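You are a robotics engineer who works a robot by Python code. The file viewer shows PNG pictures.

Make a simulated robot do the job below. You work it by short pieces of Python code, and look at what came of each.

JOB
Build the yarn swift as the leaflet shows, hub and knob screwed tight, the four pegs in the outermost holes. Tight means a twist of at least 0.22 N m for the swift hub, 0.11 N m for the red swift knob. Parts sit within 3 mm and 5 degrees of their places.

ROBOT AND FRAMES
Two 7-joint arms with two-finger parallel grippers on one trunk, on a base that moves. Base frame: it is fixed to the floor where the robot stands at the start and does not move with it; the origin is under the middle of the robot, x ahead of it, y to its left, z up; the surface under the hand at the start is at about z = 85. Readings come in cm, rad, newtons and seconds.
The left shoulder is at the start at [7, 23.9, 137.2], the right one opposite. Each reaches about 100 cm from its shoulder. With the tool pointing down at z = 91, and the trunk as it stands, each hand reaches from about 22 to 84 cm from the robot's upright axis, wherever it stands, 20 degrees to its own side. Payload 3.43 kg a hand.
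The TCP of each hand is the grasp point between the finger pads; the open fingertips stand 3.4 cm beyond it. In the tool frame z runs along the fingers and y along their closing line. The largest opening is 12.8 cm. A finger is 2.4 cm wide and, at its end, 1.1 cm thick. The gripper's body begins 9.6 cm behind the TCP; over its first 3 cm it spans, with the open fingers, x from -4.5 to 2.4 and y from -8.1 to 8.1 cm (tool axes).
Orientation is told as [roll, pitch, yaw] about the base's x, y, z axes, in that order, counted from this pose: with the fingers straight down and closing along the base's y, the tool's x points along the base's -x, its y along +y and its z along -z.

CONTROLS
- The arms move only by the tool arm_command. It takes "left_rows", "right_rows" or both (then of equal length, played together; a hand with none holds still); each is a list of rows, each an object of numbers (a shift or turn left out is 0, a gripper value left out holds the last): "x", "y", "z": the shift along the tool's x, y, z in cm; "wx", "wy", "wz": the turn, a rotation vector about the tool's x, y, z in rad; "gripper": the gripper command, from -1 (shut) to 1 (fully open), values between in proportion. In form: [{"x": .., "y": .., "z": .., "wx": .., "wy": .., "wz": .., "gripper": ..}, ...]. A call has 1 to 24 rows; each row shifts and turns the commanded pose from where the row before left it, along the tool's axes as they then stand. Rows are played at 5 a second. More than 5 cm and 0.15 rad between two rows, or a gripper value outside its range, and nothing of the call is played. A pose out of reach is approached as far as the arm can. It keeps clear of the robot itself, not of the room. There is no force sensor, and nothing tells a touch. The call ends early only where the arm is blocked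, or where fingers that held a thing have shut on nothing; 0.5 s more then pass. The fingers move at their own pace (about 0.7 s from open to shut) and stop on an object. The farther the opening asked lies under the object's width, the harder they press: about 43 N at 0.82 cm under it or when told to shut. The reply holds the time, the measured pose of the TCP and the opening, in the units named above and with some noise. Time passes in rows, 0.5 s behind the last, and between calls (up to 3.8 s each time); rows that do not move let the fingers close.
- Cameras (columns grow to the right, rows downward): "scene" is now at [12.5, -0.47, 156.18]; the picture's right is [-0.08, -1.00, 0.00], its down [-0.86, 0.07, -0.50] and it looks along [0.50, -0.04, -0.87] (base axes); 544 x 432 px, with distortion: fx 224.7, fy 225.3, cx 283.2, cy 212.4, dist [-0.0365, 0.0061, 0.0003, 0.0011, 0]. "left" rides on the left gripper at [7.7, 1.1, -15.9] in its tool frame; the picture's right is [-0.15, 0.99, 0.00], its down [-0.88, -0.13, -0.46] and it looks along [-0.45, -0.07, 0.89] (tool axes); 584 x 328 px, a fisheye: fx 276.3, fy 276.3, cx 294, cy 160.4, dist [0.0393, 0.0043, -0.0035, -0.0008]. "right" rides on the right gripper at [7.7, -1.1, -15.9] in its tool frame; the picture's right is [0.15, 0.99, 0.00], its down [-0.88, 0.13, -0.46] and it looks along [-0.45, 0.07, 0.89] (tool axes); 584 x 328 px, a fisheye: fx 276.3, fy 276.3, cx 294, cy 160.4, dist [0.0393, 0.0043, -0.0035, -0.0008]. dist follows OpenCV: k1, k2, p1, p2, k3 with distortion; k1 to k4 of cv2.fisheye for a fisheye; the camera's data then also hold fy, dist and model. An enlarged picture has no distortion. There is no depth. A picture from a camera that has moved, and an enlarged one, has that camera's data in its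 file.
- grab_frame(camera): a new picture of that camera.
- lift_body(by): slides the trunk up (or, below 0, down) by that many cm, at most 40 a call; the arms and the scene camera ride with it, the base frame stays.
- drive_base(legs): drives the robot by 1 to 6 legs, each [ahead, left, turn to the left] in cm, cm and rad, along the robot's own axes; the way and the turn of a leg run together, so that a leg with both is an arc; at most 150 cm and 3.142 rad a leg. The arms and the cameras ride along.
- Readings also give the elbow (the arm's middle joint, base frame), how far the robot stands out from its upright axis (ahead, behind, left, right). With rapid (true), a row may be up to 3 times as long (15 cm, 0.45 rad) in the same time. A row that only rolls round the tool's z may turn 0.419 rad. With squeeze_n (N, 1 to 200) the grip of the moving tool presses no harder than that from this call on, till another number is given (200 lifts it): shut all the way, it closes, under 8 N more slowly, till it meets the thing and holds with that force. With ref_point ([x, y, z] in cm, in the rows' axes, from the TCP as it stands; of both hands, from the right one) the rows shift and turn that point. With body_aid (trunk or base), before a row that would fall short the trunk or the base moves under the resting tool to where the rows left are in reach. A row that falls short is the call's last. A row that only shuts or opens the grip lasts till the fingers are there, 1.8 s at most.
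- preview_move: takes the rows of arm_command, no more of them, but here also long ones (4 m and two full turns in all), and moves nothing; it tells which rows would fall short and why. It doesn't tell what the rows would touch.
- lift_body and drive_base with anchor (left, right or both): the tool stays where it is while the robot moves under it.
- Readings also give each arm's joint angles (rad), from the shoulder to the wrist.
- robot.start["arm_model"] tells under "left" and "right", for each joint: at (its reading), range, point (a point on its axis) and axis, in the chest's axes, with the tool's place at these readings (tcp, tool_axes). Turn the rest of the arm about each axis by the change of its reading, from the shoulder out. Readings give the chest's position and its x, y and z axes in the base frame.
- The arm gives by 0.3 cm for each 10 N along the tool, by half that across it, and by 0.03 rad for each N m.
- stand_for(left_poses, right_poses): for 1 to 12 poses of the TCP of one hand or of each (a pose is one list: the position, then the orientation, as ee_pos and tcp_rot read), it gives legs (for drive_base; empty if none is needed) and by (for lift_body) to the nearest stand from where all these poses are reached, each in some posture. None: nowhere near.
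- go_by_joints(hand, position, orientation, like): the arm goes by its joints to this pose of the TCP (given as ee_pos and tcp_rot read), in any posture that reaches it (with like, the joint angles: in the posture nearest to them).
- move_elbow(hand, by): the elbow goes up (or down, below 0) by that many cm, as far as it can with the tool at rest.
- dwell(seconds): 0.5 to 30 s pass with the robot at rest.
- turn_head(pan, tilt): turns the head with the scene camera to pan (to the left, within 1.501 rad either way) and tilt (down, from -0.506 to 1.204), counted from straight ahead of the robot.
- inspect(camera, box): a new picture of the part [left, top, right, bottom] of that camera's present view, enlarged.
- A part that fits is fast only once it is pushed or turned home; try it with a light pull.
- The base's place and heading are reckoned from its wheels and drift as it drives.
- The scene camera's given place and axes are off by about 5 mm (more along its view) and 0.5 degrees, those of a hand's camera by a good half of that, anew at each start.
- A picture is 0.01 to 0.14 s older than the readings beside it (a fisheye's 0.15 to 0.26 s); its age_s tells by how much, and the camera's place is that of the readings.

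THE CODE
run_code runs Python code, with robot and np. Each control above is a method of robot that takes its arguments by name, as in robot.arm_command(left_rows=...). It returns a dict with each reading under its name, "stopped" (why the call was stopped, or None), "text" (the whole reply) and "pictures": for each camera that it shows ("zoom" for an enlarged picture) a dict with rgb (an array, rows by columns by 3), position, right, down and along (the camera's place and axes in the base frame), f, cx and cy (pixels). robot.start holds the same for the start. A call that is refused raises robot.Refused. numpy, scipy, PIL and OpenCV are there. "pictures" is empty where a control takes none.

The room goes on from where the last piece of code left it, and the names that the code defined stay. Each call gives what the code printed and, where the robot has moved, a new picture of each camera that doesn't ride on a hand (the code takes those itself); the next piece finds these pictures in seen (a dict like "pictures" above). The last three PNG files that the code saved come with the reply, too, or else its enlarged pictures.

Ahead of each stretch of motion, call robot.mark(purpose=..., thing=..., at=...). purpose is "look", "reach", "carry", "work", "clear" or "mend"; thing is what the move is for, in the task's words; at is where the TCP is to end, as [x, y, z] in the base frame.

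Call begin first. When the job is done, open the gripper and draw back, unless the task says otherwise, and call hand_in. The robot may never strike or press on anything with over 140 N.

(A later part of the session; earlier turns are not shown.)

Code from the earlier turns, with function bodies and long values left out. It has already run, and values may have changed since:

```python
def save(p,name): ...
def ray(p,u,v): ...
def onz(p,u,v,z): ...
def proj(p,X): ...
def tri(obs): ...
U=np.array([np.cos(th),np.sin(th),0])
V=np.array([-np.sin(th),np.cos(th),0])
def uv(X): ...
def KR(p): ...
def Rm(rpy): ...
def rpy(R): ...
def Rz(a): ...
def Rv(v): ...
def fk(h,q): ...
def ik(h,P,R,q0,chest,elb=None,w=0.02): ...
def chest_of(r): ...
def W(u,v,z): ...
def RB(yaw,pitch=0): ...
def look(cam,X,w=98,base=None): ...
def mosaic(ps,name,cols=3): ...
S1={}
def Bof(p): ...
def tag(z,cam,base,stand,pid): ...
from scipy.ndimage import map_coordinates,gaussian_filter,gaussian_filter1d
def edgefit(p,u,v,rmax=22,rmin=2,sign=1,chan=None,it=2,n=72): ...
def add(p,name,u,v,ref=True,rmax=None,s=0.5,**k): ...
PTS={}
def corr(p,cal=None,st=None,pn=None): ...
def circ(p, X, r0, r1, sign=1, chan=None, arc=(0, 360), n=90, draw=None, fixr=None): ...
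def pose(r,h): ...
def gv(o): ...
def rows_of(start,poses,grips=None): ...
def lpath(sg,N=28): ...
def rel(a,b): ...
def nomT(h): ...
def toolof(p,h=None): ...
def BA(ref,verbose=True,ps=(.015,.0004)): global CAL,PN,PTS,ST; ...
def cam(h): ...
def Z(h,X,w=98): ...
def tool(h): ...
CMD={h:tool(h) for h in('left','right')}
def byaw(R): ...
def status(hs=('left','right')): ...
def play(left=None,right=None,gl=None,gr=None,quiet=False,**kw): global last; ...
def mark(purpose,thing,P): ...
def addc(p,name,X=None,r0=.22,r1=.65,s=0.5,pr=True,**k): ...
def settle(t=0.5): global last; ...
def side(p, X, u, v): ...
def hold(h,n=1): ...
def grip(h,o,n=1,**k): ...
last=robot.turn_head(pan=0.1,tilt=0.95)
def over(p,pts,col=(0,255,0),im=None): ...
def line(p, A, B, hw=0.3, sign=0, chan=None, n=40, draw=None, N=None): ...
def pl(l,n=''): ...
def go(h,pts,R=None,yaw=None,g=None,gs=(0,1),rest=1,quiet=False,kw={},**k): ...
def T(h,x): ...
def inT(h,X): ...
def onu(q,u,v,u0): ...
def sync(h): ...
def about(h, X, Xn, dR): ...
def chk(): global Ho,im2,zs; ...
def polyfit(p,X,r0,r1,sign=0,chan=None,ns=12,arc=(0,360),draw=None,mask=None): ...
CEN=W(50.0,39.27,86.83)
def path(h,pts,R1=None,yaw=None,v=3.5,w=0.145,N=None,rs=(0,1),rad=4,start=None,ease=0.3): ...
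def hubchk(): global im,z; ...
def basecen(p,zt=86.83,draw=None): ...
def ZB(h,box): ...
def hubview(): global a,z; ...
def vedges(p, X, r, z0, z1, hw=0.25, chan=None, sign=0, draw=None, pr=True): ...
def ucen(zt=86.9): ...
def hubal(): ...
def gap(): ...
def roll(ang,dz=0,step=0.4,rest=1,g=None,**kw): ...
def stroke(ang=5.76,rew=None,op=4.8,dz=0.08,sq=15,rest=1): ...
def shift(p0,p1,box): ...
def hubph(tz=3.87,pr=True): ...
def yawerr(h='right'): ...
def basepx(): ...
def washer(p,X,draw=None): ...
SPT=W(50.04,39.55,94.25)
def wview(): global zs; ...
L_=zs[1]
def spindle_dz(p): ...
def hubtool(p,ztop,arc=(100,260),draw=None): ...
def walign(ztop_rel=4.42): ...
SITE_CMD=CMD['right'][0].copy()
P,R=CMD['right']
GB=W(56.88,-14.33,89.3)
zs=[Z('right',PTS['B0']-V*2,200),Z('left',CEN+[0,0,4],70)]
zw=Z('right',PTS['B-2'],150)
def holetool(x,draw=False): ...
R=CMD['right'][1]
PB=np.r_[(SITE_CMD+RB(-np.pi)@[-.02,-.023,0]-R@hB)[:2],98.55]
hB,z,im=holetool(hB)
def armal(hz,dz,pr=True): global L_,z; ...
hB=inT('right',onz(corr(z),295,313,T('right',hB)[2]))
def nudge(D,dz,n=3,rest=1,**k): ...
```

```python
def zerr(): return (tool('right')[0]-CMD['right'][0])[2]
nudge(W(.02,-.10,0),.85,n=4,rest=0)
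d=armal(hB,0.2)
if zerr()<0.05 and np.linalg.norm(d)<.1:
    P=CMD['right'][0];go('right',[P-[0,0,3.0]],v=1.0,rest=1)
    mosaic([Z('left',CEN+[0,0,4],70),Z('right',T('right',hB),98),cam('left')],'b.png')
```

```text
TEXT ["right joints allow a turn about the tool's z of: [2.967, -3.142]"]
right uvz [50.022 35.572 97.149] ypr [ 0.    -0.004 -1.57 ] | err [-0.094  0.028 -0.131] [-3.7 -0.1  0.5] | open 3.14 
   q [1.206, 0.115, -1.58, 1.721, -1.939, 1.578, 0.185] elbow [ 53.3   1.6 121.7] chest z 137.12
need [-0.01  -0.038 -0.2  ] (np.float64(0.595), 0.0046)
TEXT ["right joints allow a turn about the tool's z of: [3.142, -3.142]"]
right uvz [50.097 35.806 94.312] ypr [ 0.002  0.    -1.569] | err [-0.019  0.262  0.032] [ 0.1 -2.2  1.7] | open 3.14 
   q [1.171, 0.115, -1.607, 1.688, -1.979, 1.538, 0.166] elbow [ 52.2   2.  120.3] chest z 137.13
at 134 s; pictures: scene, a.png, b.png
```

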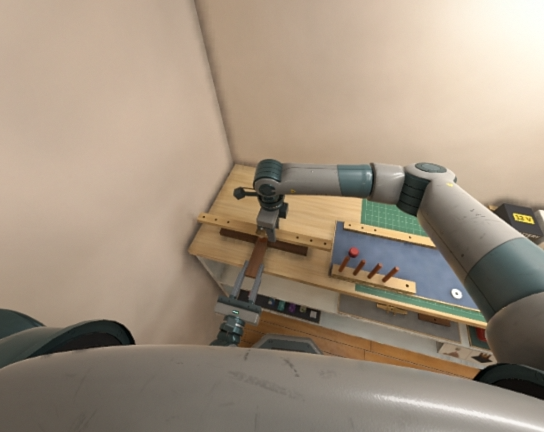

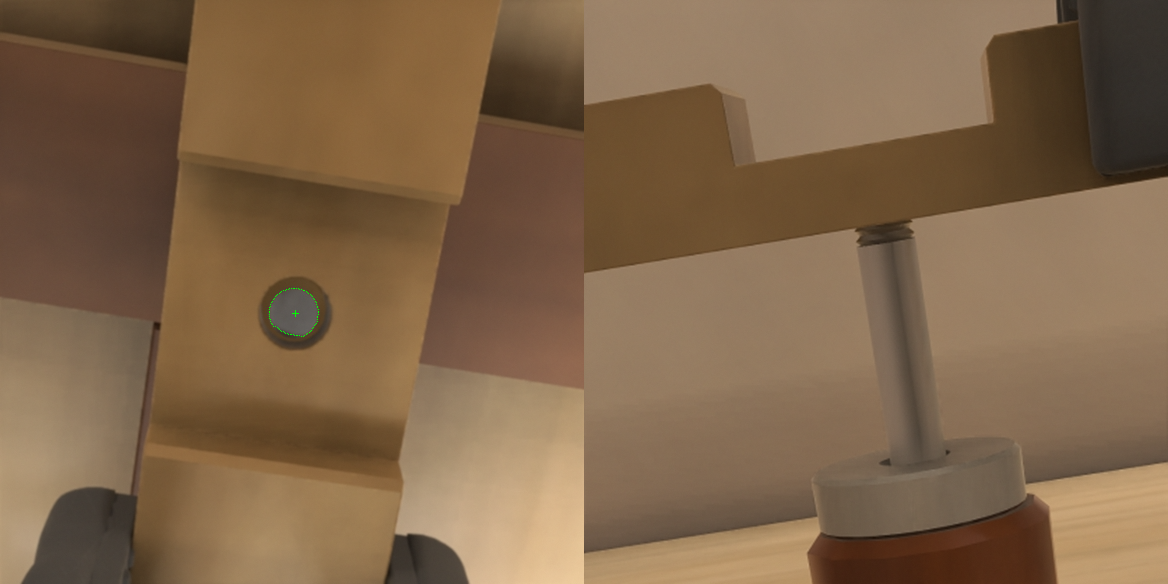

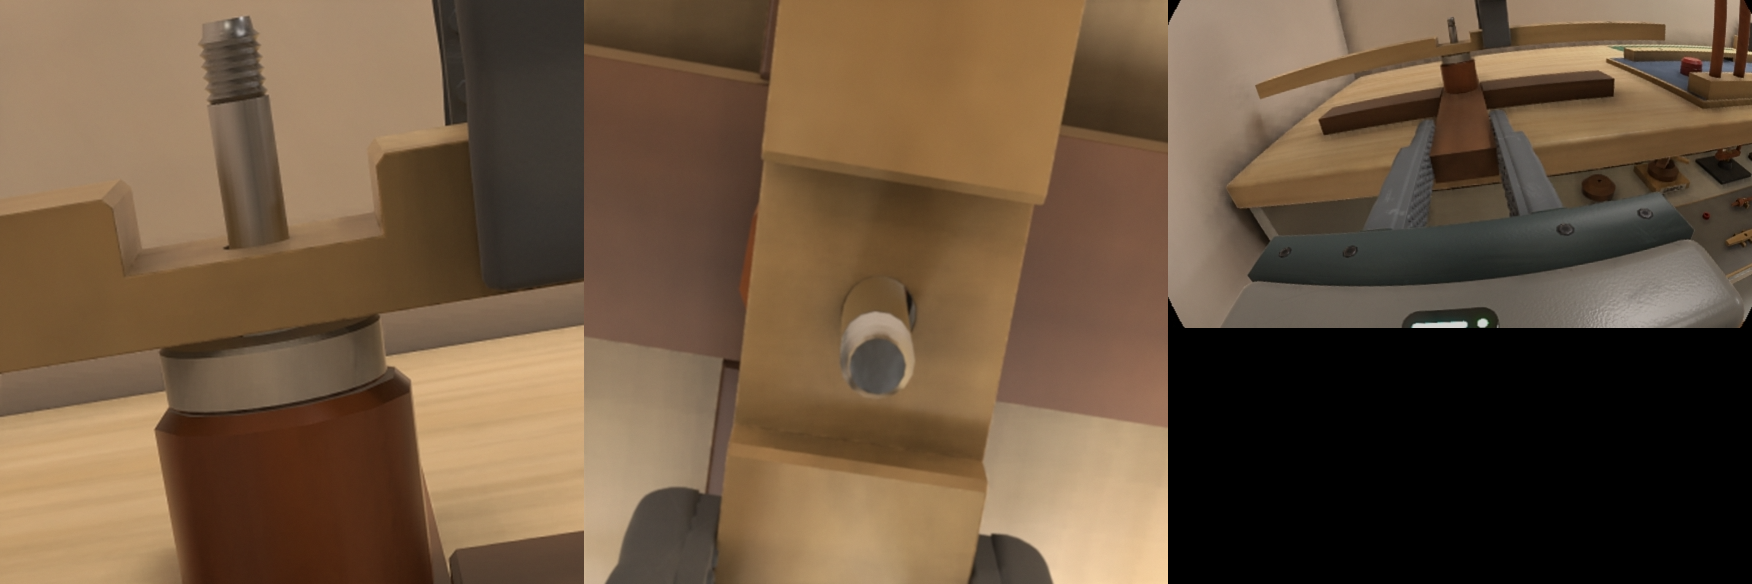

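```python
P,R=CMD['right'];SITE2=P+R@hB;print(uv(SITE2))
mark('clear','lower arm',P+[0,0,6])
play(right=[(P+W(-.03,0,-.08),R)]*3,gr=[None,None,4.4],quiet=True)
GA=W(62.46,-14.33,89.3)
mark('reach','upper arm',GA)
go('right',[P+[0,0,6.5],W(57,10,100),GA+[0,0,8],GA+[0,0,2.3]],RB(-np.pi/2),v=4.8,rad=3.0,ease=.4,rest=1)
zs=[Z('right',PTS['A0']-V*2,200),Z('left',CEN+[0,0,4],70)]
im=zs[0]['rgb'].copy()
f=circ(zs[0],PTS['A0'],.25,.7,draw=im);print(uv(f[0]),f[1:],inT('right',f[0]))
f=circ(Z('right',PTS['A-1'],150),PTS['A-1'],.2,.75);print(uv(f[0]),f[1:],inT('right',f[0]))
CEN=W(50.04,39.55,86.83)
def armyaw(pr=True,a0=0,R_=21):
    out=[]
    for s in(-1,1):
        X=np.r_[CEN[:2],92.43]+Rz(a0)@V*R_*s;p=Z('scene',X,60);g=p['rgb'].astype(float).mean(2)
        c=[np.r_[CEN[:2],92.43]+Rz(a0+t)@V*R_*s for t in np.linspace(-.2,.2,81)];px=proj(corr(p),c)
        sc=map_coordinates(gaussian_filter(g,4)-gaussian_filter(g,12),[px[:,1],px[:,0]],order=1,mode='nearest')
        f=circ(p,c[sc.argmin()],.2,.7);out.append(f[0])
        if pr: print(uv(f[0]),f[1:])
    d=uv(out[1]-out[0]);y=np.arctan2(-d[0],d[1]);print('arm yaw',round(y,4));return y
armyaw()
mosaic([im,zs[1]],'a.png')
```

```text
[50.094 39.493 91.509]
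TEXT ["right joints allow a turn about the tool's z of: [3.142, -3.142]"]
TEXT ["right joints allow a turn about the tool's z of: [3.84, -2.269]"]
right uvz [ 62.384 -14.24   91.83 ] ypr [ 0.003 -0.006 -1.569] | err [-0.076  0.09   0.23 ] [-6.1 -3.1  1.4] | open 4.43 
   q [1.127, 1.093, -1.557, 1.74, -1.852, 1.236, -0.728] elbow [ 38.8 -35.3 127.2] chest z 137.18
[ 62.397 -10.28   87.415] (np.float64(0.863), 0.0035) [3.987 0.005 4.391]
[ 62.373 -22.294  87.436] (np.float64(0.84), 0.0021) [-8.027 -0.036  4.443]
[50.366 18.622 92.43 ] (np.float64(0.852), 0.0031)
[49.946 60.569 92.43 ] (np.float64(0.849), 0.0027)
arm yaw 0.01
at 139 s; pictures: scene, a.png
```

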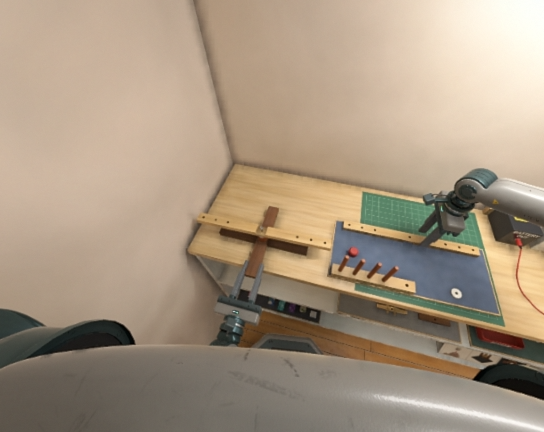

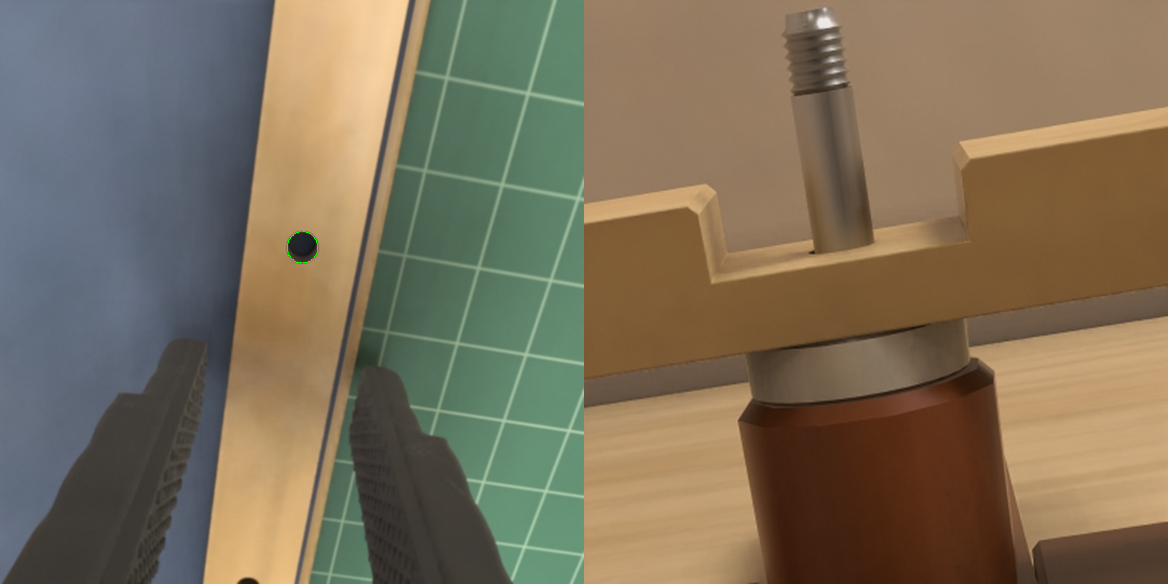

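```python
GA=W(62.46,-14.33,89.5)
go('right',[GA],v=1.3,g=4.0,rest=0,quiet=True)
grip('right',0,squeeze_n=60)
hA,z,im0=holetool([4.0,0,2.15])
for s in(-1.6,1.6): l=line(z,T('right',[6.5,s,2.15]),T('right',[2,s,2.15]));print(inT('right',l[0]),inT('right',l[1]),l[2:])
RA=RB(0.008);PA=np.r_[(W(50.07,39.52,0)-RA@hA)[:2],97.95];print(uv(PA))
p=path('right',[GA+[0,0,13],W(58,8,104.5),W(55,33,104),PA+[0,0,3.5],PA],RA,v=4.3,rad=3.5,ease=.42,rs=(.25,.75))
print(len(p),robot.preview_move(right_rows=rows_of(CMD['right'],p[1::2]))['text'])
for P,R in p[::2]: print(uv(P+R@[27,0,3.95]).round(0),uv(P+R@[-19,0,3.95]).round(0))
```

```text
TEXT ["right joints allow a turn about the tool's z of: [3.84, -2.269]"]
TEXT ["right joints allow a turn about the tool's z of: [3.84, -2.269]"]
right uvz [ 62.361 -14.182  89.486] ypr [ 0.    -0.003 -1.568] | err [-0.099  0.148 -0.014] [-3.3 -0.1  2.3] | open 3.14 
   q [1.094, 1.073, -1.564, 1.705, -1.869, 1.201, -0.735] elbow [ 39.1 -35.2 126.5] chest z 137.17
hole in tool [ 3.862 -0.005  2.15 ] (np.float64(0.877), 0.0025)
[ 6.5   -1.597  2.15 ] [ 2.    -1.611  2.15 ] (0.0014, 40)
[6.5   1.597 2.15 ] [2.    1.587 2.15 ] (0.0009, 40)
[53.932 39.556 97.95 ]
26 every row is in reach
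[62. 13. 86.] [ 62. -33.  86.]
[62. 13. 90.] [ 62. -33.  90.]
[62. 13. 97.] [ 62. -33.  97.]
[60. 20. 99.] [ 62. -26.  99.]
[ 52.  26. 100.] [ 65. -18. 100.]
[ 43.  30. 100.] [ 69.  -8. 100.]
[ 37.  33. 100.] [ 72.   3. 100.]
[ 32.  34. 100.] [ 73.  14. 100.]
[ 29.  34. 100.] [ 74.  27. 100.]
[28. 36. 99.] [74. 36. 99.]
[27. 39. 97.] [73. 39. 97.]
[27. 39. 95.] [73. 40. 95.]
[27. 39. 94.] [73. 40. 94.]
at 141 s; pictures: scene, 842_zoom.png
```

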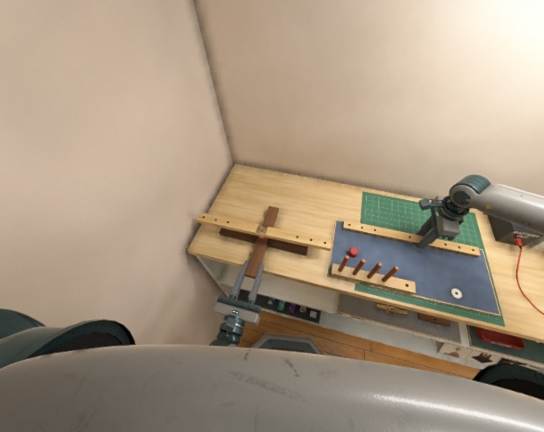

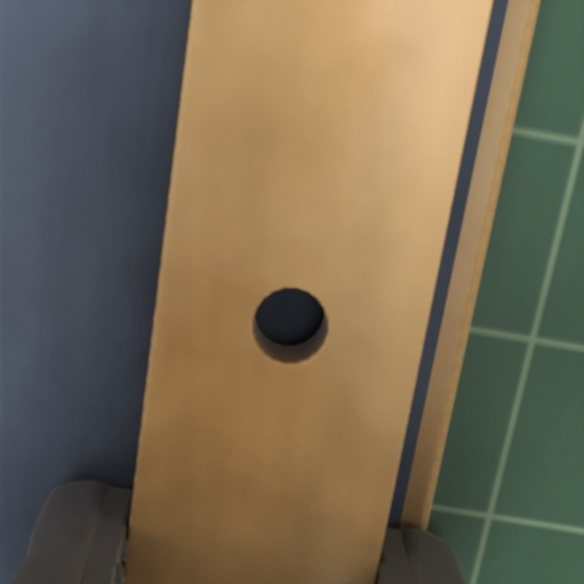

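```python
mark('carry','upper arm',PA-[0,0,3.3])
p=path('right',[GA+[0,0,13],W(58,8,104.5),W(55,33,104),PA+[0,0,3.5],PA],RA,v=4.9,rad=3.5,ease=.42,rs=(.2,.8));print(len(p))
play(right=(p+p[-1:])[:max(24,len(p))])
d=armal(hA,1.4)
armyaw()
mosaic([Z('scene',W(27,39.5,92),70),Z('scene',SPT,60),cam('left')],'b.png')
```

```text
21
TEXT ["right joints allow a turn about the tool's z of: [4.712, -1.571]"]
right uvz [53.742 39.747 97.888] ypr [-0.001 -0.006  0.006] | err [-0.19   0.191 -0.062] [-1.  -6.4 -1.7] | open 3.15 
   q [1.312, 0.024, -1.663, 1.522, -1.833, 1.464, -1.473] elbow [ 53.7   6.  126. ] chest z 137.23
need [ 0.155  0.166 -1.4  ] (np.float64(0.603), 0.0101)
[50.204 18.674 92.43 ] (np.float64(0.852), 0.0026)
[50.041 60.623 92.43 ] (np.float64(0.845), 0.0038)
arm yaw 0.0039
at 146 s; pictures: scene, a.png, b.png
```

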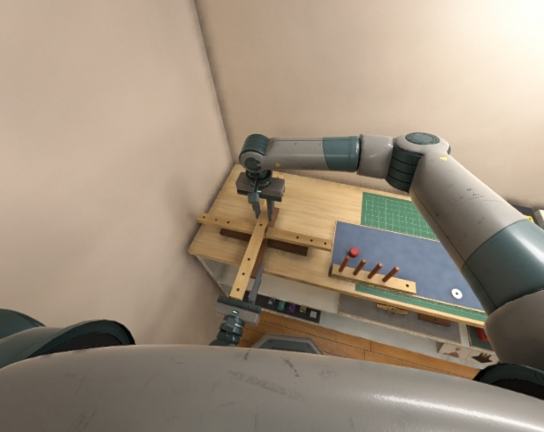

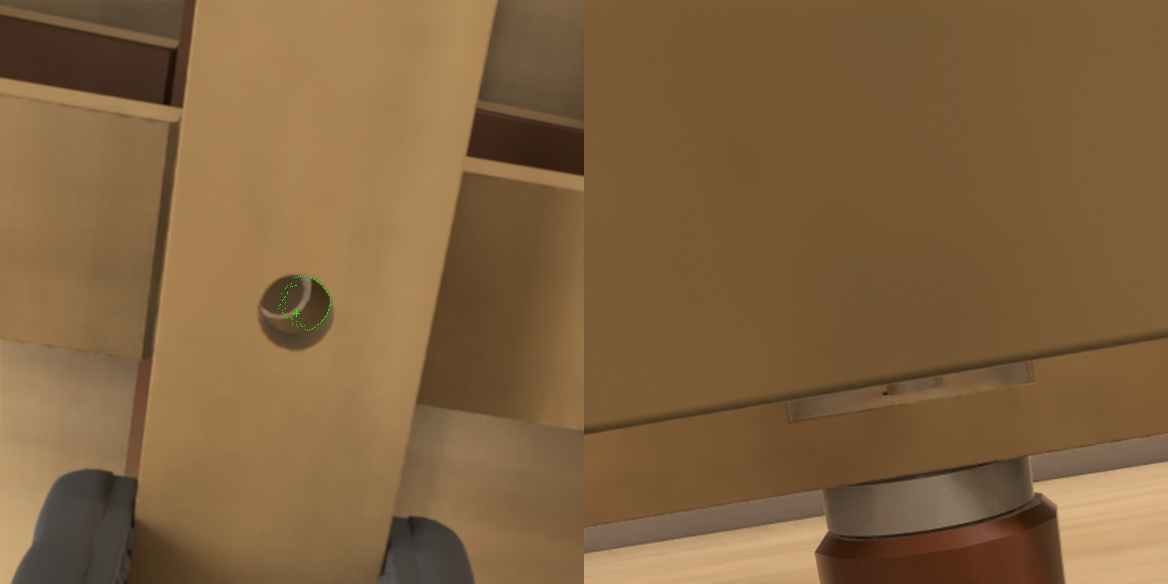

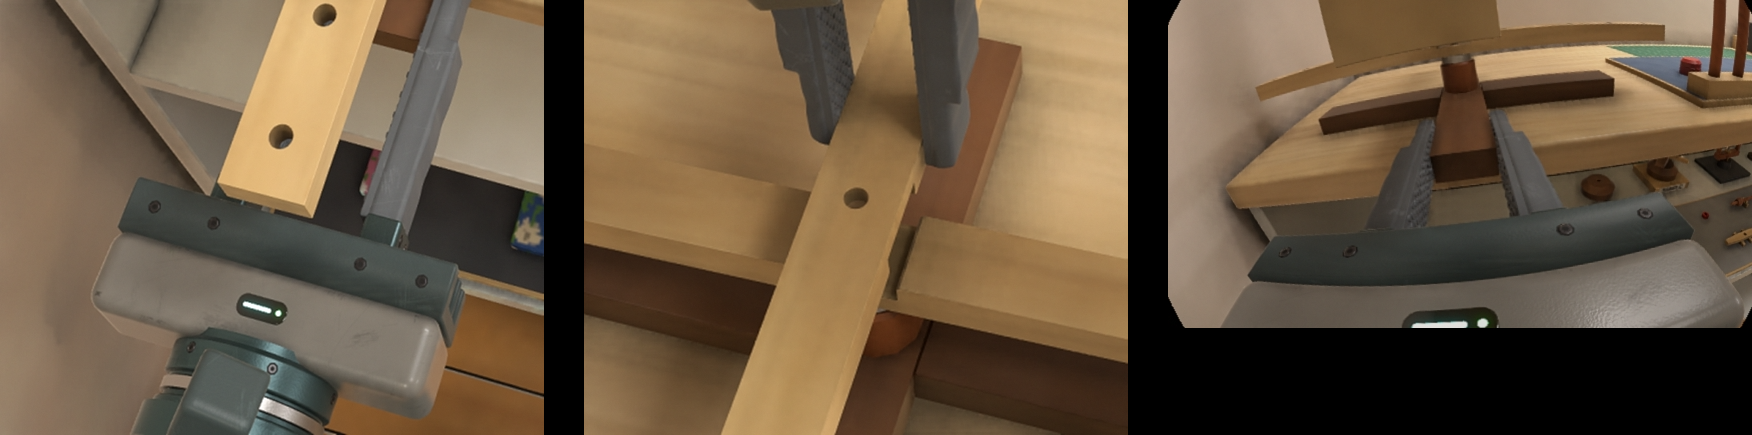

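```python
def needpx(p,hz,dz,u,v): d=onz(corr(p),u,v,T('right',hz)[2]-dz)-T('right',hz);print('need(px)',uv(d));d[2]=0;return d
d=needpx(z,hA,1.4,280,291)
nudge(W(d@U*0.7,-.08,0),.36)
d=armal(hA,1.04)
def relyaw(dz):
    zw=Z('right',T('right',hA),280);c=T('right',hA)-[0,0,dz]
    for s in(-1.6,1.6): pl(line(zw,c+W(s,-14,0),c+W(s,14,0),hw=.25),'lower')
    for s in(-12,12): print(uv(circ(zw,c+V*s,.2,.75)[0]-c))
    for s in(-1.6,1.6): pl(line(zw,T('right',[13,s,2.15]),T('right',[2,s,2.15])),'upper')
relyaw(2.86)
```

```text
need(px) [ 0.06  -0.177 -1.4  ]
TEXT ["right joints allow a turn about the tool's z of: [4.712, -1.396]"]
right uvz [54.06  39.54  97.364] ypr [ 0.    -0.006  0.007] | err [ 0.085  0.064 -0.226] [ 0.2 -5.6 -1.1] | open 3.15 
   q [1.309, 0.024, -1.665, 1.515, -1.836, 1.459, -1.48] elbow [ 53.6   6.  125.8] chest z 137.23
need [-0.014  0.017 -1.04 ] (np.float64(0.545), 0.0117)
lower [48.436 25.508 92.332] [48.386 53.508 92.332] ang 1.5726 (0.002, 33)
lower [51.823 25.508 92.332] [51.764 53.508 92.332] ang 1.5729 (0.0077, 36)
[  0.015 -11.941   0.   ]
[-0.047 12.055  0.   ]
upper [41.084 37.848 95.14 ] [52.083 37.906 95.202] ang 0.0053 (0.0034, 30)
upper [41.061 41.069 95.141] [52.061 41.11  95.203] ang 0.0037 (0.0019, 32)
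at 147 s; pictures: scene, a.png
```

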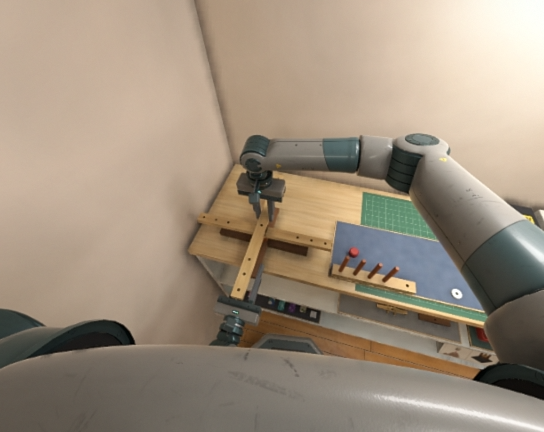

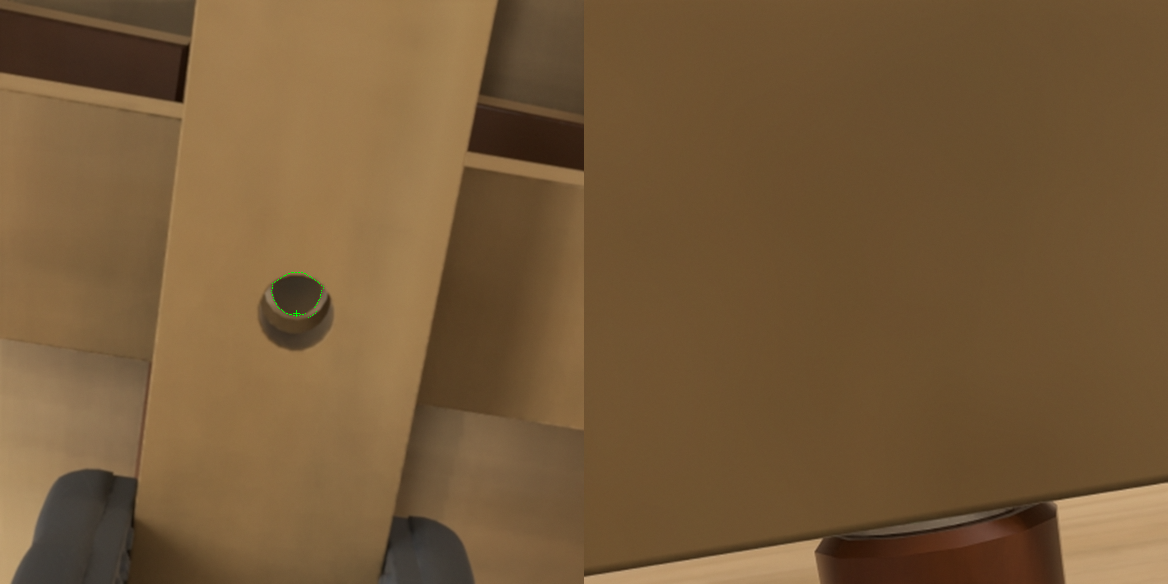

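```python
P,R=CMD['right'];H=P+R@hA;P2,R2=about('right',H,H+W(-.03,.01,0),Rz(-.002)@Rv(V*.004))
play(right=[(P2-[0,0,x],R2) for x in(.1,.3,.6,.9)])
d=armal(hA,0.15)
if zerr()<0.05 and np.linalg.norm(d)<.1:
    mark('work','upper arm',CMD['right'][0]-[0,0,2.1])
    P=CMD['right'][0];go('right',[P-[0,0,2.15]],v=0.6,rest=1)
    mosaic([Z('left',CEN+[0,0,4],98),Z('right',T('right',hA),98),Z('scene',SPT,50)],'b.png')
```

```text
TEXT ["right joints allow a turn about the tool's z of: [4.887, -1.396]"]
right uvz [53.891 39.596 96.416] ypr [-0.004  0.002  0.007] | err [-0.063  0.118 -0.258] [-4.5 -1.6  0.5] | open 3.15 
   q [1.297, 0.021, -1.672, 1.499, -1.838, 1.45, -1.491] elbow [ 53.6   6.2 125.2] chest z 137.23
need [-0.014  0.004 -0.15 ] (np.float64(0.609), 0.003)
TEXT ["right joints allow a turn about the tool's z of: [4.887, -1.396]"]
right uvz [53.877 39.604 94.464] ypr [-0.003  0.     0.008] | err [-0.076  0.126 -0.061] [-3.5 -3.7  2.2] | open 3.15 
   q [1.271, 0.017, -1.691, 1.475, -1.859, 1.426, -1.501] elbow [ 53.    6.1 124.1] chest z 137.23
at 150 s; pictures: scene, a.png, b.png
```

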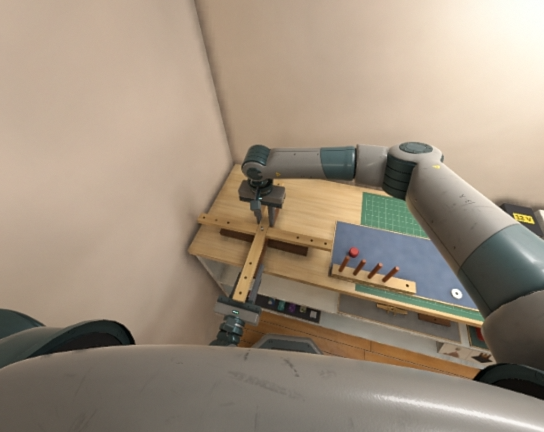

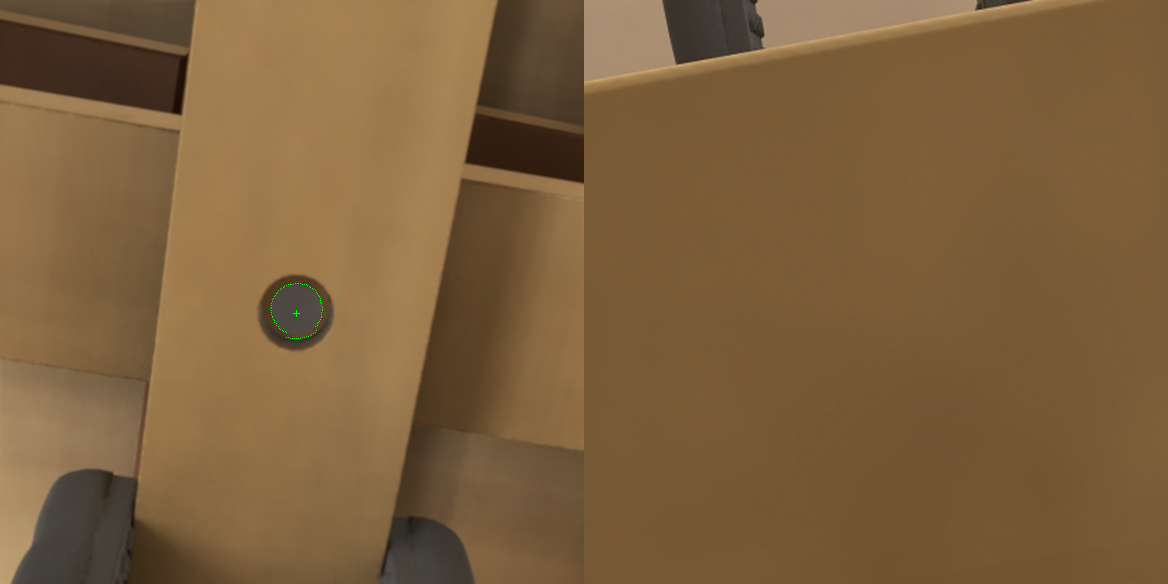

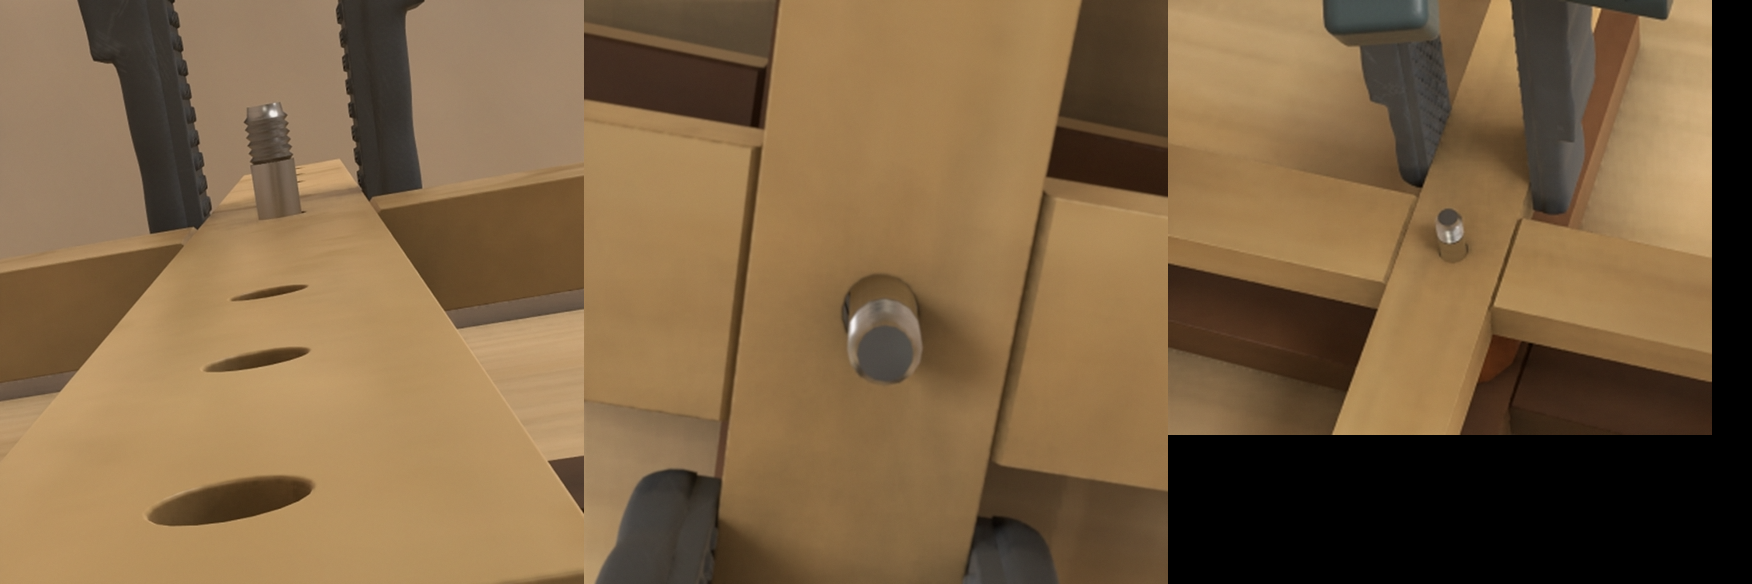

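```python
P,R=CMD['right'];SITE3=P+R@hA;print(uv(SITE3))
mark('clear','upper arm',P+[0,0,6])
play(right=[(P+W(0,.04,-.15),R),(P+W(0,.06,0.1),R),(P+W(0,.06,0.1),R)],gr=[None,None,4.6],quiet=True)
W2=PTS['w2'].copy();GW=W(46.19,-23.75,89.3)
mark('reach','second washer',GW)
go('right',[P+[0,0,7],W(54,10,101.5),W(51,-10,100),GW+[0,0,7],GW+[0,0,2.3]],RB(0),v=4.9,rad=3.0,ease=.38,rest=1)
zs=[Z('right',W2,130),Z('left',CEN+[0,0,4],98)]
X,d=washer(zs[0],W2);armyaw();armyaw(a0=np.pi/2)
mosaic(zs,'a.png')
```

```text
[50.082 39.45  92.39 ]
TEXT ["right joints allow a turn about the tool's z of: [4.887, -1.396]"]
TEXT ["right joints allow a turn about the tool's z of: [5.236, -0.698]"]
right uvz [ 46.043 -23.649  91.574] ypr [-0.007 -0.004  0.   ] | err [-0.147  0.101 -0.026] [-6.6 -4.1  0. ] | open 4.67 
   q [1.129, 1.48, -1.785, 2.096, -1.986, 1.044, -2.251] elbow [ 25.5 -43.5 133.7] chest z 137.34
outer [ 46.06 -23.73  86.39] (np.float64(2.978), 0.0033) inner [ 46.059 -23.729  86.39 ] (np.float64(0.865), 0.0015) tool [ 0.005 -0.046  5.184]
[50.128 18.457 92.43 ] (np.float64(0.852), 0.0012)
[49.964 60.399 92.43 ] (np.float64(0.844), 0.0037)
arm yaw 0.0039
[70.971 39.506 92.43 ] (np.float64(0.844), 0.0035)
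[29.053 39.352 92.43 ] (np.float64(0.851), 0.0022)
arm yaw 1.5745
at 156 s; pictures: scene, a.png
```

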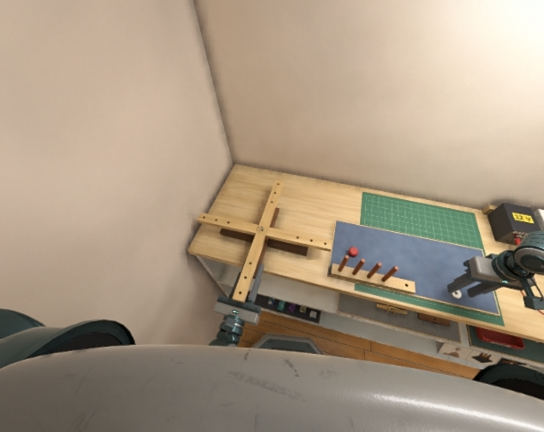

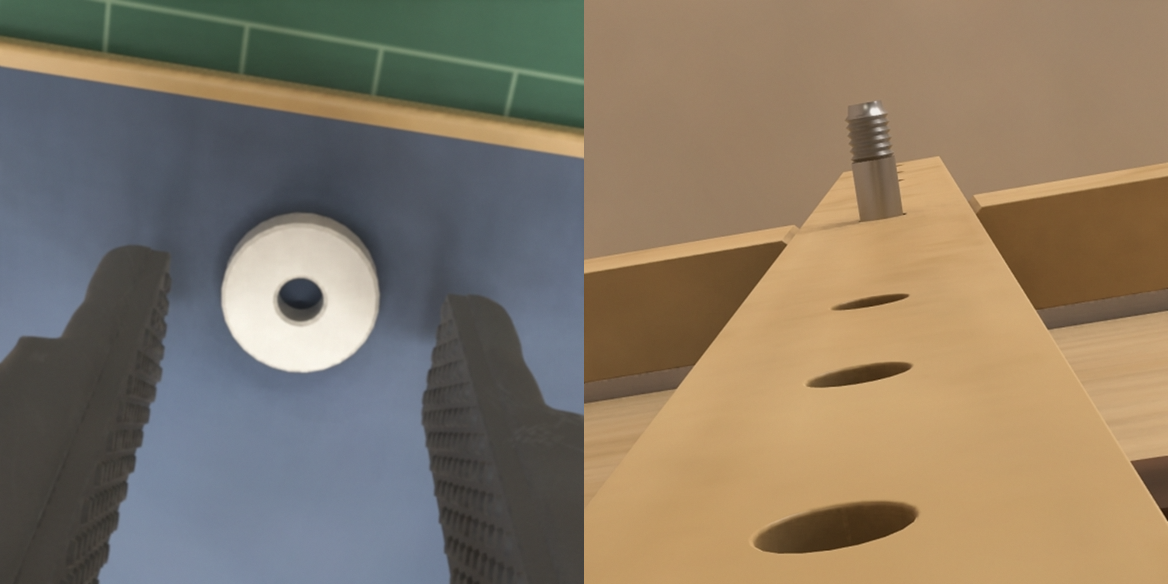

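```python
P=CMD['right'][0]
go('right',[P+W(0,-.03,-2.35)],v=1.3,g=3.8,rest=0,quiet=True)
grip('right',0,squeeze_n=20)
z=Z('right',T('right',[0,0,2.8]),98);X,_=washer(z,T('right',[0,0,2.8]));hW=inT('right',X)
assert 2.7<last['right_opening']<3.05
PW=np.r_[(W(50.08,39.49,0)-RB(0)@hW)[:2],98.5]
mark('carry','second washer',PW-[0,0,2.3])
P=CMD['right'][0]
go('right',[P+[0,0,6],W(51,-8,100),W(51,30,101.5),PW+[0,0,3],PW],v=4.9,rad=3,ease=.42,rest=1)
def wal2():
    global z,L_
    L_=Z('left',SPT,70);zt=spindle_dz(L_);mosaic([Z('right',T('right',hW),98),L_],'a.png');print(zt)
d=armal(hW,1.3)
```

```text
TEXT ["right joints allow a turn about the tool's z of: [5.236, -0.698]"]
TEXT ["right joints allow a turn about the tool's z of: [5.236, -0.698]"]
right uvz [ 46.142 -23.668  89.314] ypr [-0.003 -0.002 -0.003] | err [-0.048  0.112  0.064] [-3.1 -2.3 -2.9] | open 2.87 
   q [1.091, 1.447, -1.799, 2.053, -2.007, 0.995, -2.244] elbow [ 26.3 -42.7 132.6] chest z 137.34
outer [ 46.164 -23.706  86.514] (np.float64(2.801), 0.0071) inner [ 46.078 -23.706  86.514] (np.float64(0.87), 0.0012) tool [ 0.07 -0.03  2.8 ]
TEXT ["right joints allow a turn about the tool's z of: [4.538, -1.571]"]
right uvz [50.054 39.645 98.362] ypr [-0.    -0.002 -0.002] | err [-0.096  0.125 -0.138] [-0.3 -1.7 -2.4] | open 2.87 
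   q [1.302, 0.023, -1.655, 1.63, -1.848, 1.499, -1.361] elbow [ 53.7   6.2 125.3] chest z 137.11
need [ 0.05  -0.077 -1.3  ] (np.float64(0.578), 0.0071)
at 164 s; pictures: scene, a.png
```

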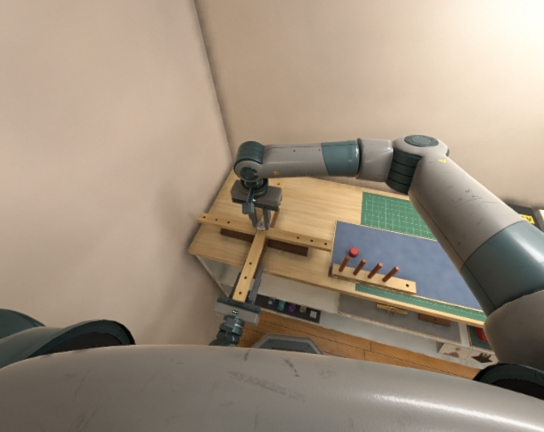

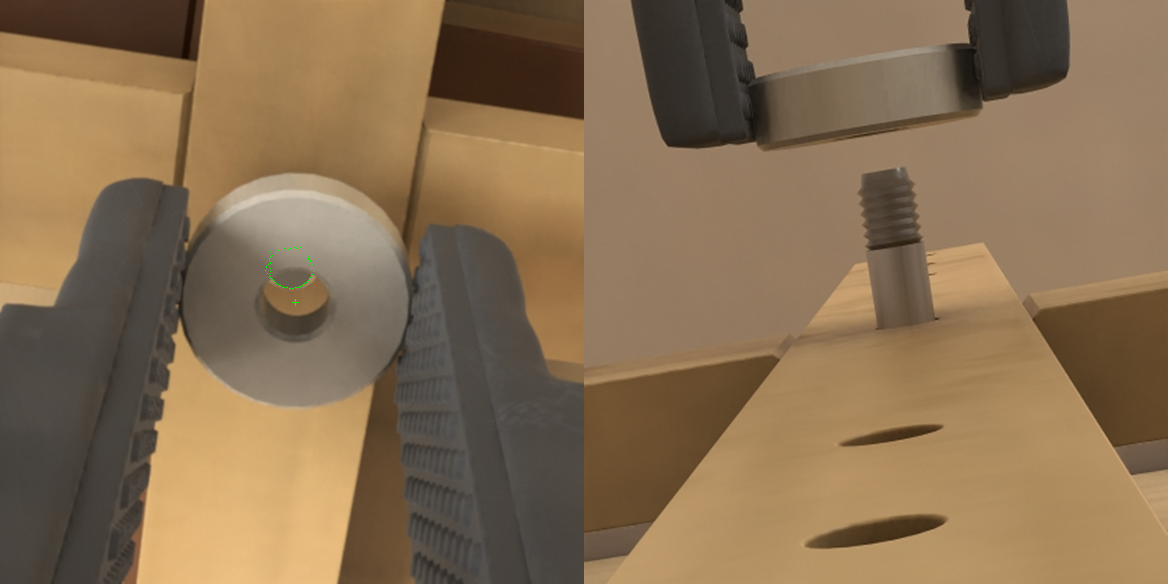

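```python
nudge(W(.01,0,0),.38,n=2,rest=0,quiet=True)
d=armal(hW,0.92)
if np.linalg.norm(d)<.15:
    nudge(d*0.7,.65,n=3,rest=0)
    d=armal(hW,0.27)
    if zerr()<0.05 and np.linalg.norm(d)<.1:
        P=CMD['right'][0];go('right',[P-[0,0,1.36]],v=0.7,rest=0)
        mosaic([Z('left',SPT,70),Z('right',T('right',hW),98)],'b.png')
```

```text
TEXT ["right joints allow a turn about the tool's z of: [4.538, -1.571]"]
need [ 0.009  0.013 -0.92 ] (np.float64(0.573), 0.0067)
TEXT ["right joints allow a turn about the tool's z of: [4.712, -1.571]"]
right uvz [50.067 39.543 97.273] ypr [-0.002 -0.002 -0.002] | err [-0.099  0.013 -0.197] [-1.5 -1.9 -1.5] | open 2.87 
   q [1.288, 0.023, -1.665, 1.618, -1.861, 1.487, -1.368] elbow [ 53.3   6.3 125. ] chest z 137.11
need [ 0.053 -0.033 -0.27 ] (np.float64(0.614), 0.005)
TEXT ["right joints allow a turn about the tool's z of: [4.712, -1.571]"]
right uvz [50.053 39.632 96.065] ypr [ 0.001 -0.002 -0.003] | err [-0.114  0.103 -0.045] [ 0.7 -1.8 -3.3] | open 2.87 
   q [1.272, 0.021, -1.679, 1.604, -1.876, 1.471, -1.374] elbow [ 53.2   6.4 124.1] chest z 137.11
at 167 s; pictures: scene, a.png, b.png
```

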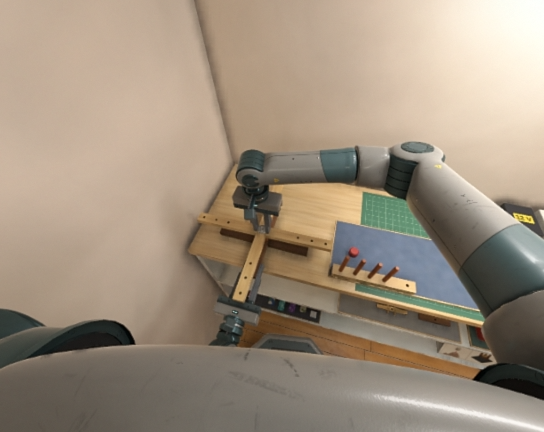

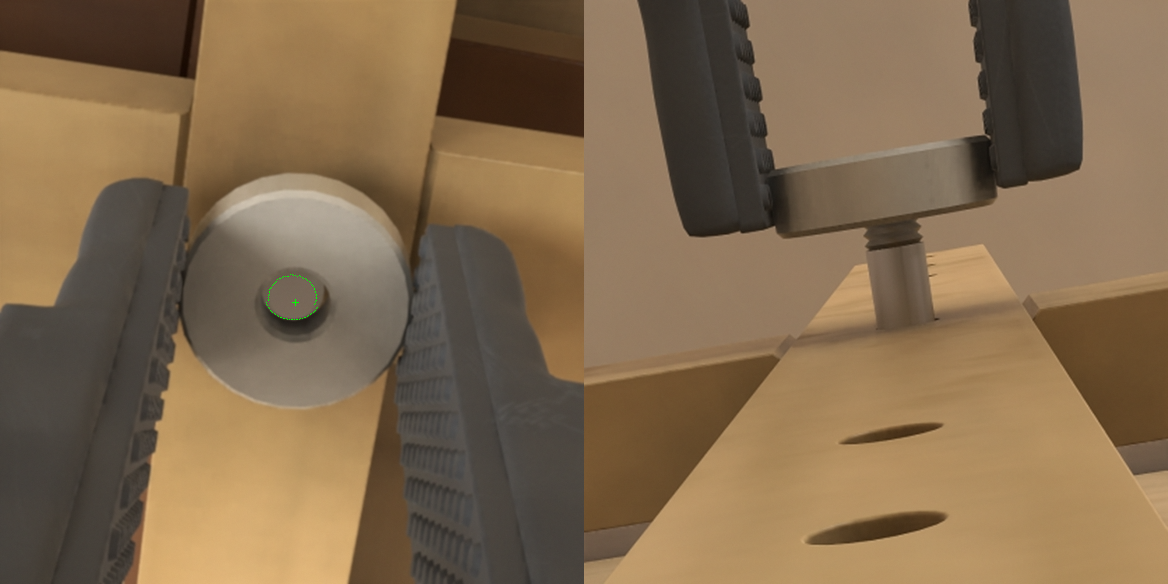

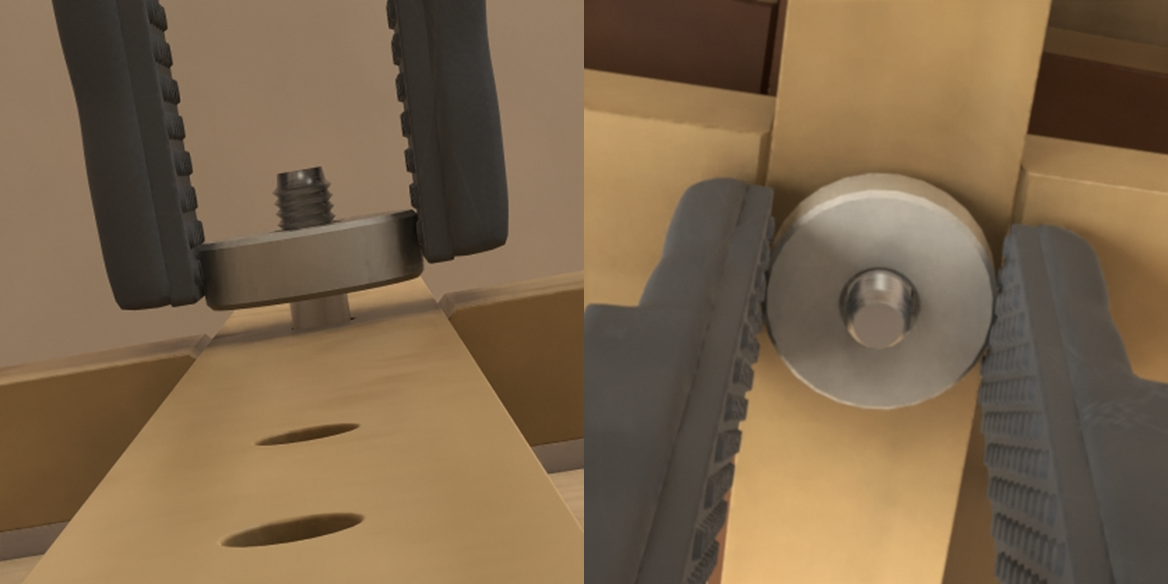

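```python
nudge(np.zeros(3),.3,n=2,rest=1)
mosaic([Z('left',SPT,70),Z('right',T('right',hW),98)],'b.png')
KN=PTS['knob'].copy();zk0=S1['left'][0]
im=zk0['rgb'].copy();f=polyfit(zk0,KN,.9,1.4,sign=-1,chan=[0,1,0],draw=im);print(uv(f[0]),f[1:])
zk1=Z('scene',KN,50);im1=zk1['rgb'].copy();f=polyfit(zk1,KN,.9,1.4,sign=-1,chan=[0,1,0],draw=im1);print(uv(f[0]),f[1:])
mosaic([im,im1],'a.png')
```

```text
TEXT ["right joints allow a turn about the tool's z of: [4.712, -1.571]"]
right uvz [50.064 39.641 96.056] ypr [ 0.    -0.001 -0.002] | err [-0.102  0.112  0.246] [ 0.4 -0.8 -2.4] | open 2.87 
   q [1.272, 0.021, -1.679, 1.599, -1.874, 1.471, -1.381] elbow [ 53.2   6.  124. ] chest z 137.13
[52.344  8.351 87.756] (np.float64(2.329), np.float64(0.299), 0.0015)
[52.388  8.449 87.756] (np.float64(2.32), np.float64(0.294), 0.0036)
at 168 s; pictures: scene, b.png, a.png
```

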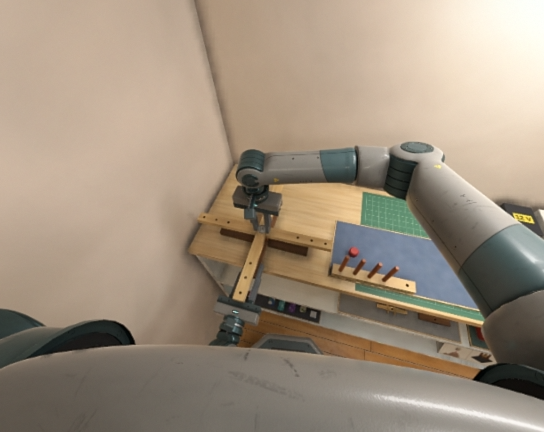

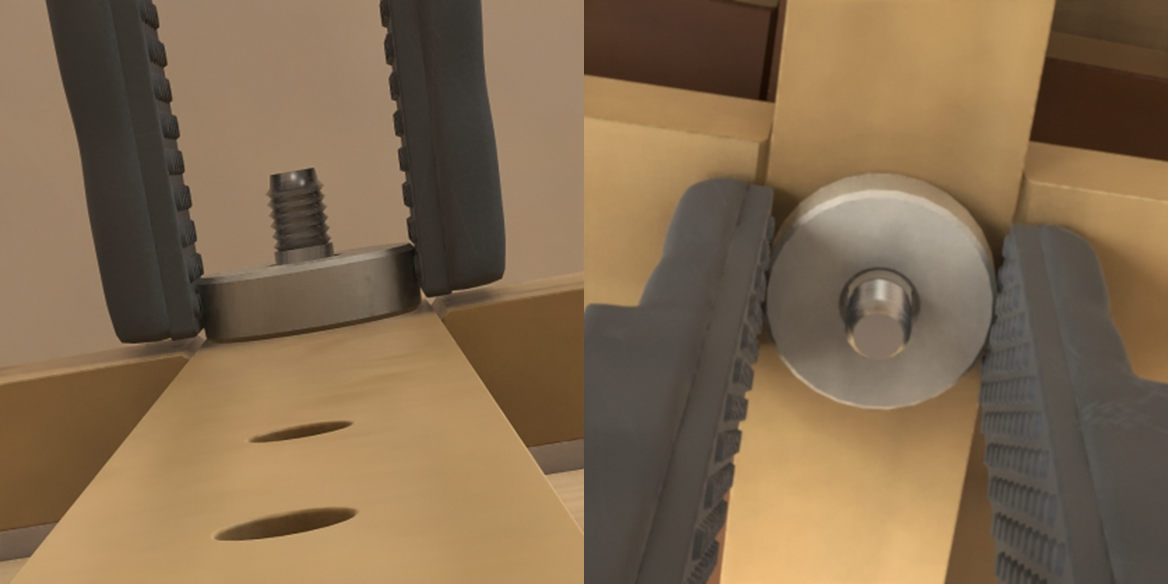

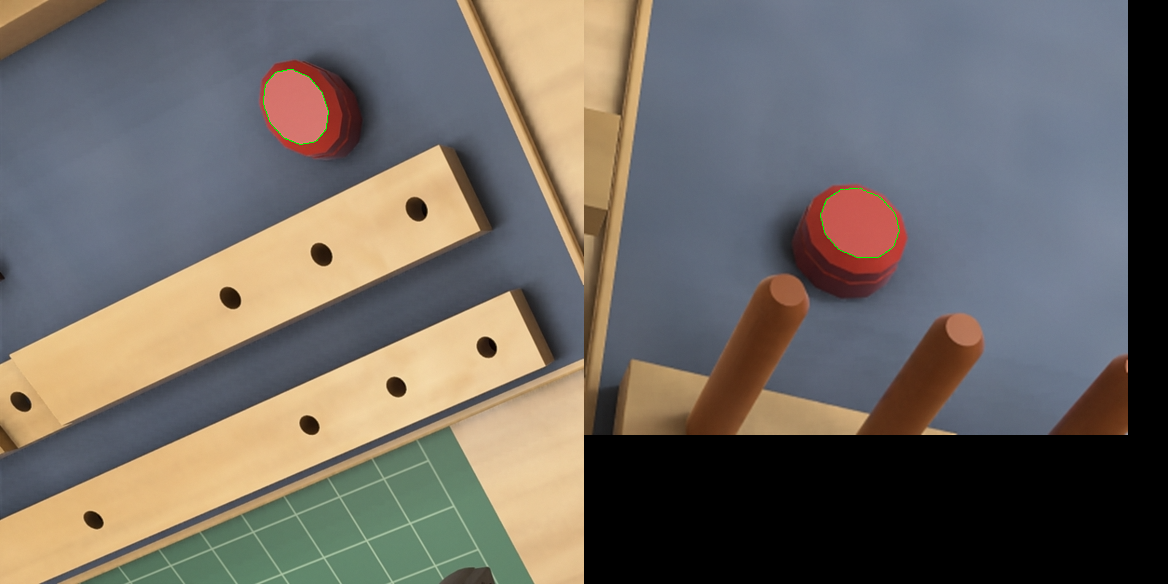

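```python
P,R=CMD['right'];SITE4=P+R@hW;print(uv(SITE4))
mark('clear','second washer',P+[0,0,6])
play(right=[(P+[0,0,.35],R)]*2,gr=[None,4.5],quiet=True)
GK=W(52.38,8.38,89.4)
mark('reach','red swift knob',GK)
go('right',[P+[0,0,6],W(53,20,102),GK+[0,0,11.5],GK+[0,0,2.6]],RB(0.297),v=4.9,rad=3.0,ease=.42,rest=1)
zs=[Z('right',KN,130),Z('left',SPT,70)]
def knob(p,X,draw=None,pr=True):
    for k in range(2):
        f=polyfit(p,X,.85 if k==0 else 1.05,1.42 if k==0 else 1.32,sign=0,chan=[.5,1,0],draw=draw if k else None);X=f[0]
    y=byaw(tool('right')[1])[2];ph=(f[2]-y+np.pi/12)%(np.pi/6)-np.pi/12
    if pr: print('knob',uv(X),'tool',inT('right',X),'size',f[1],'phase %.3f'%ph,f[3])
    return X,ph
im=zs[0]['rgb'].copy();knob(zs[0],KN,im);armyaw()
mosaic([im,zs[1]],'a.png')
```

```text
[50.096 39.499 93.01 ]
TEXT ["right joints allow a turn about the tool's z of: [4.712, -1.571]"]
TEXT ["right joints allow a turn about the tool's z of: [5.236, -1.222]"]
right uvz [52.37   8.442 91.867] ypr [-0.002  0.001  0.294] | err [-0.01   0.062 -0.133] [-2.1  0.9 -3.5] | open 4.5 
   q [1.232, 0.735, -1.772, 2.053, -2.004, 1.325, -1.887] elbow [ 48.5 -23.9 125.2] chest z 137.21
knob [52.392  8.489 87.756] tool [-0.041  0.046  4.111] size 2.454 phase 0.017 0.025
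[50.136 18.477 92.43 ] (np.float64(0.852), 0.0034)
[49.976 60.424 92.43 ] (np.float64(0.848), 0.0029)
arm yaw 0.0038
at 172 s; pictures: scene, a.png
```

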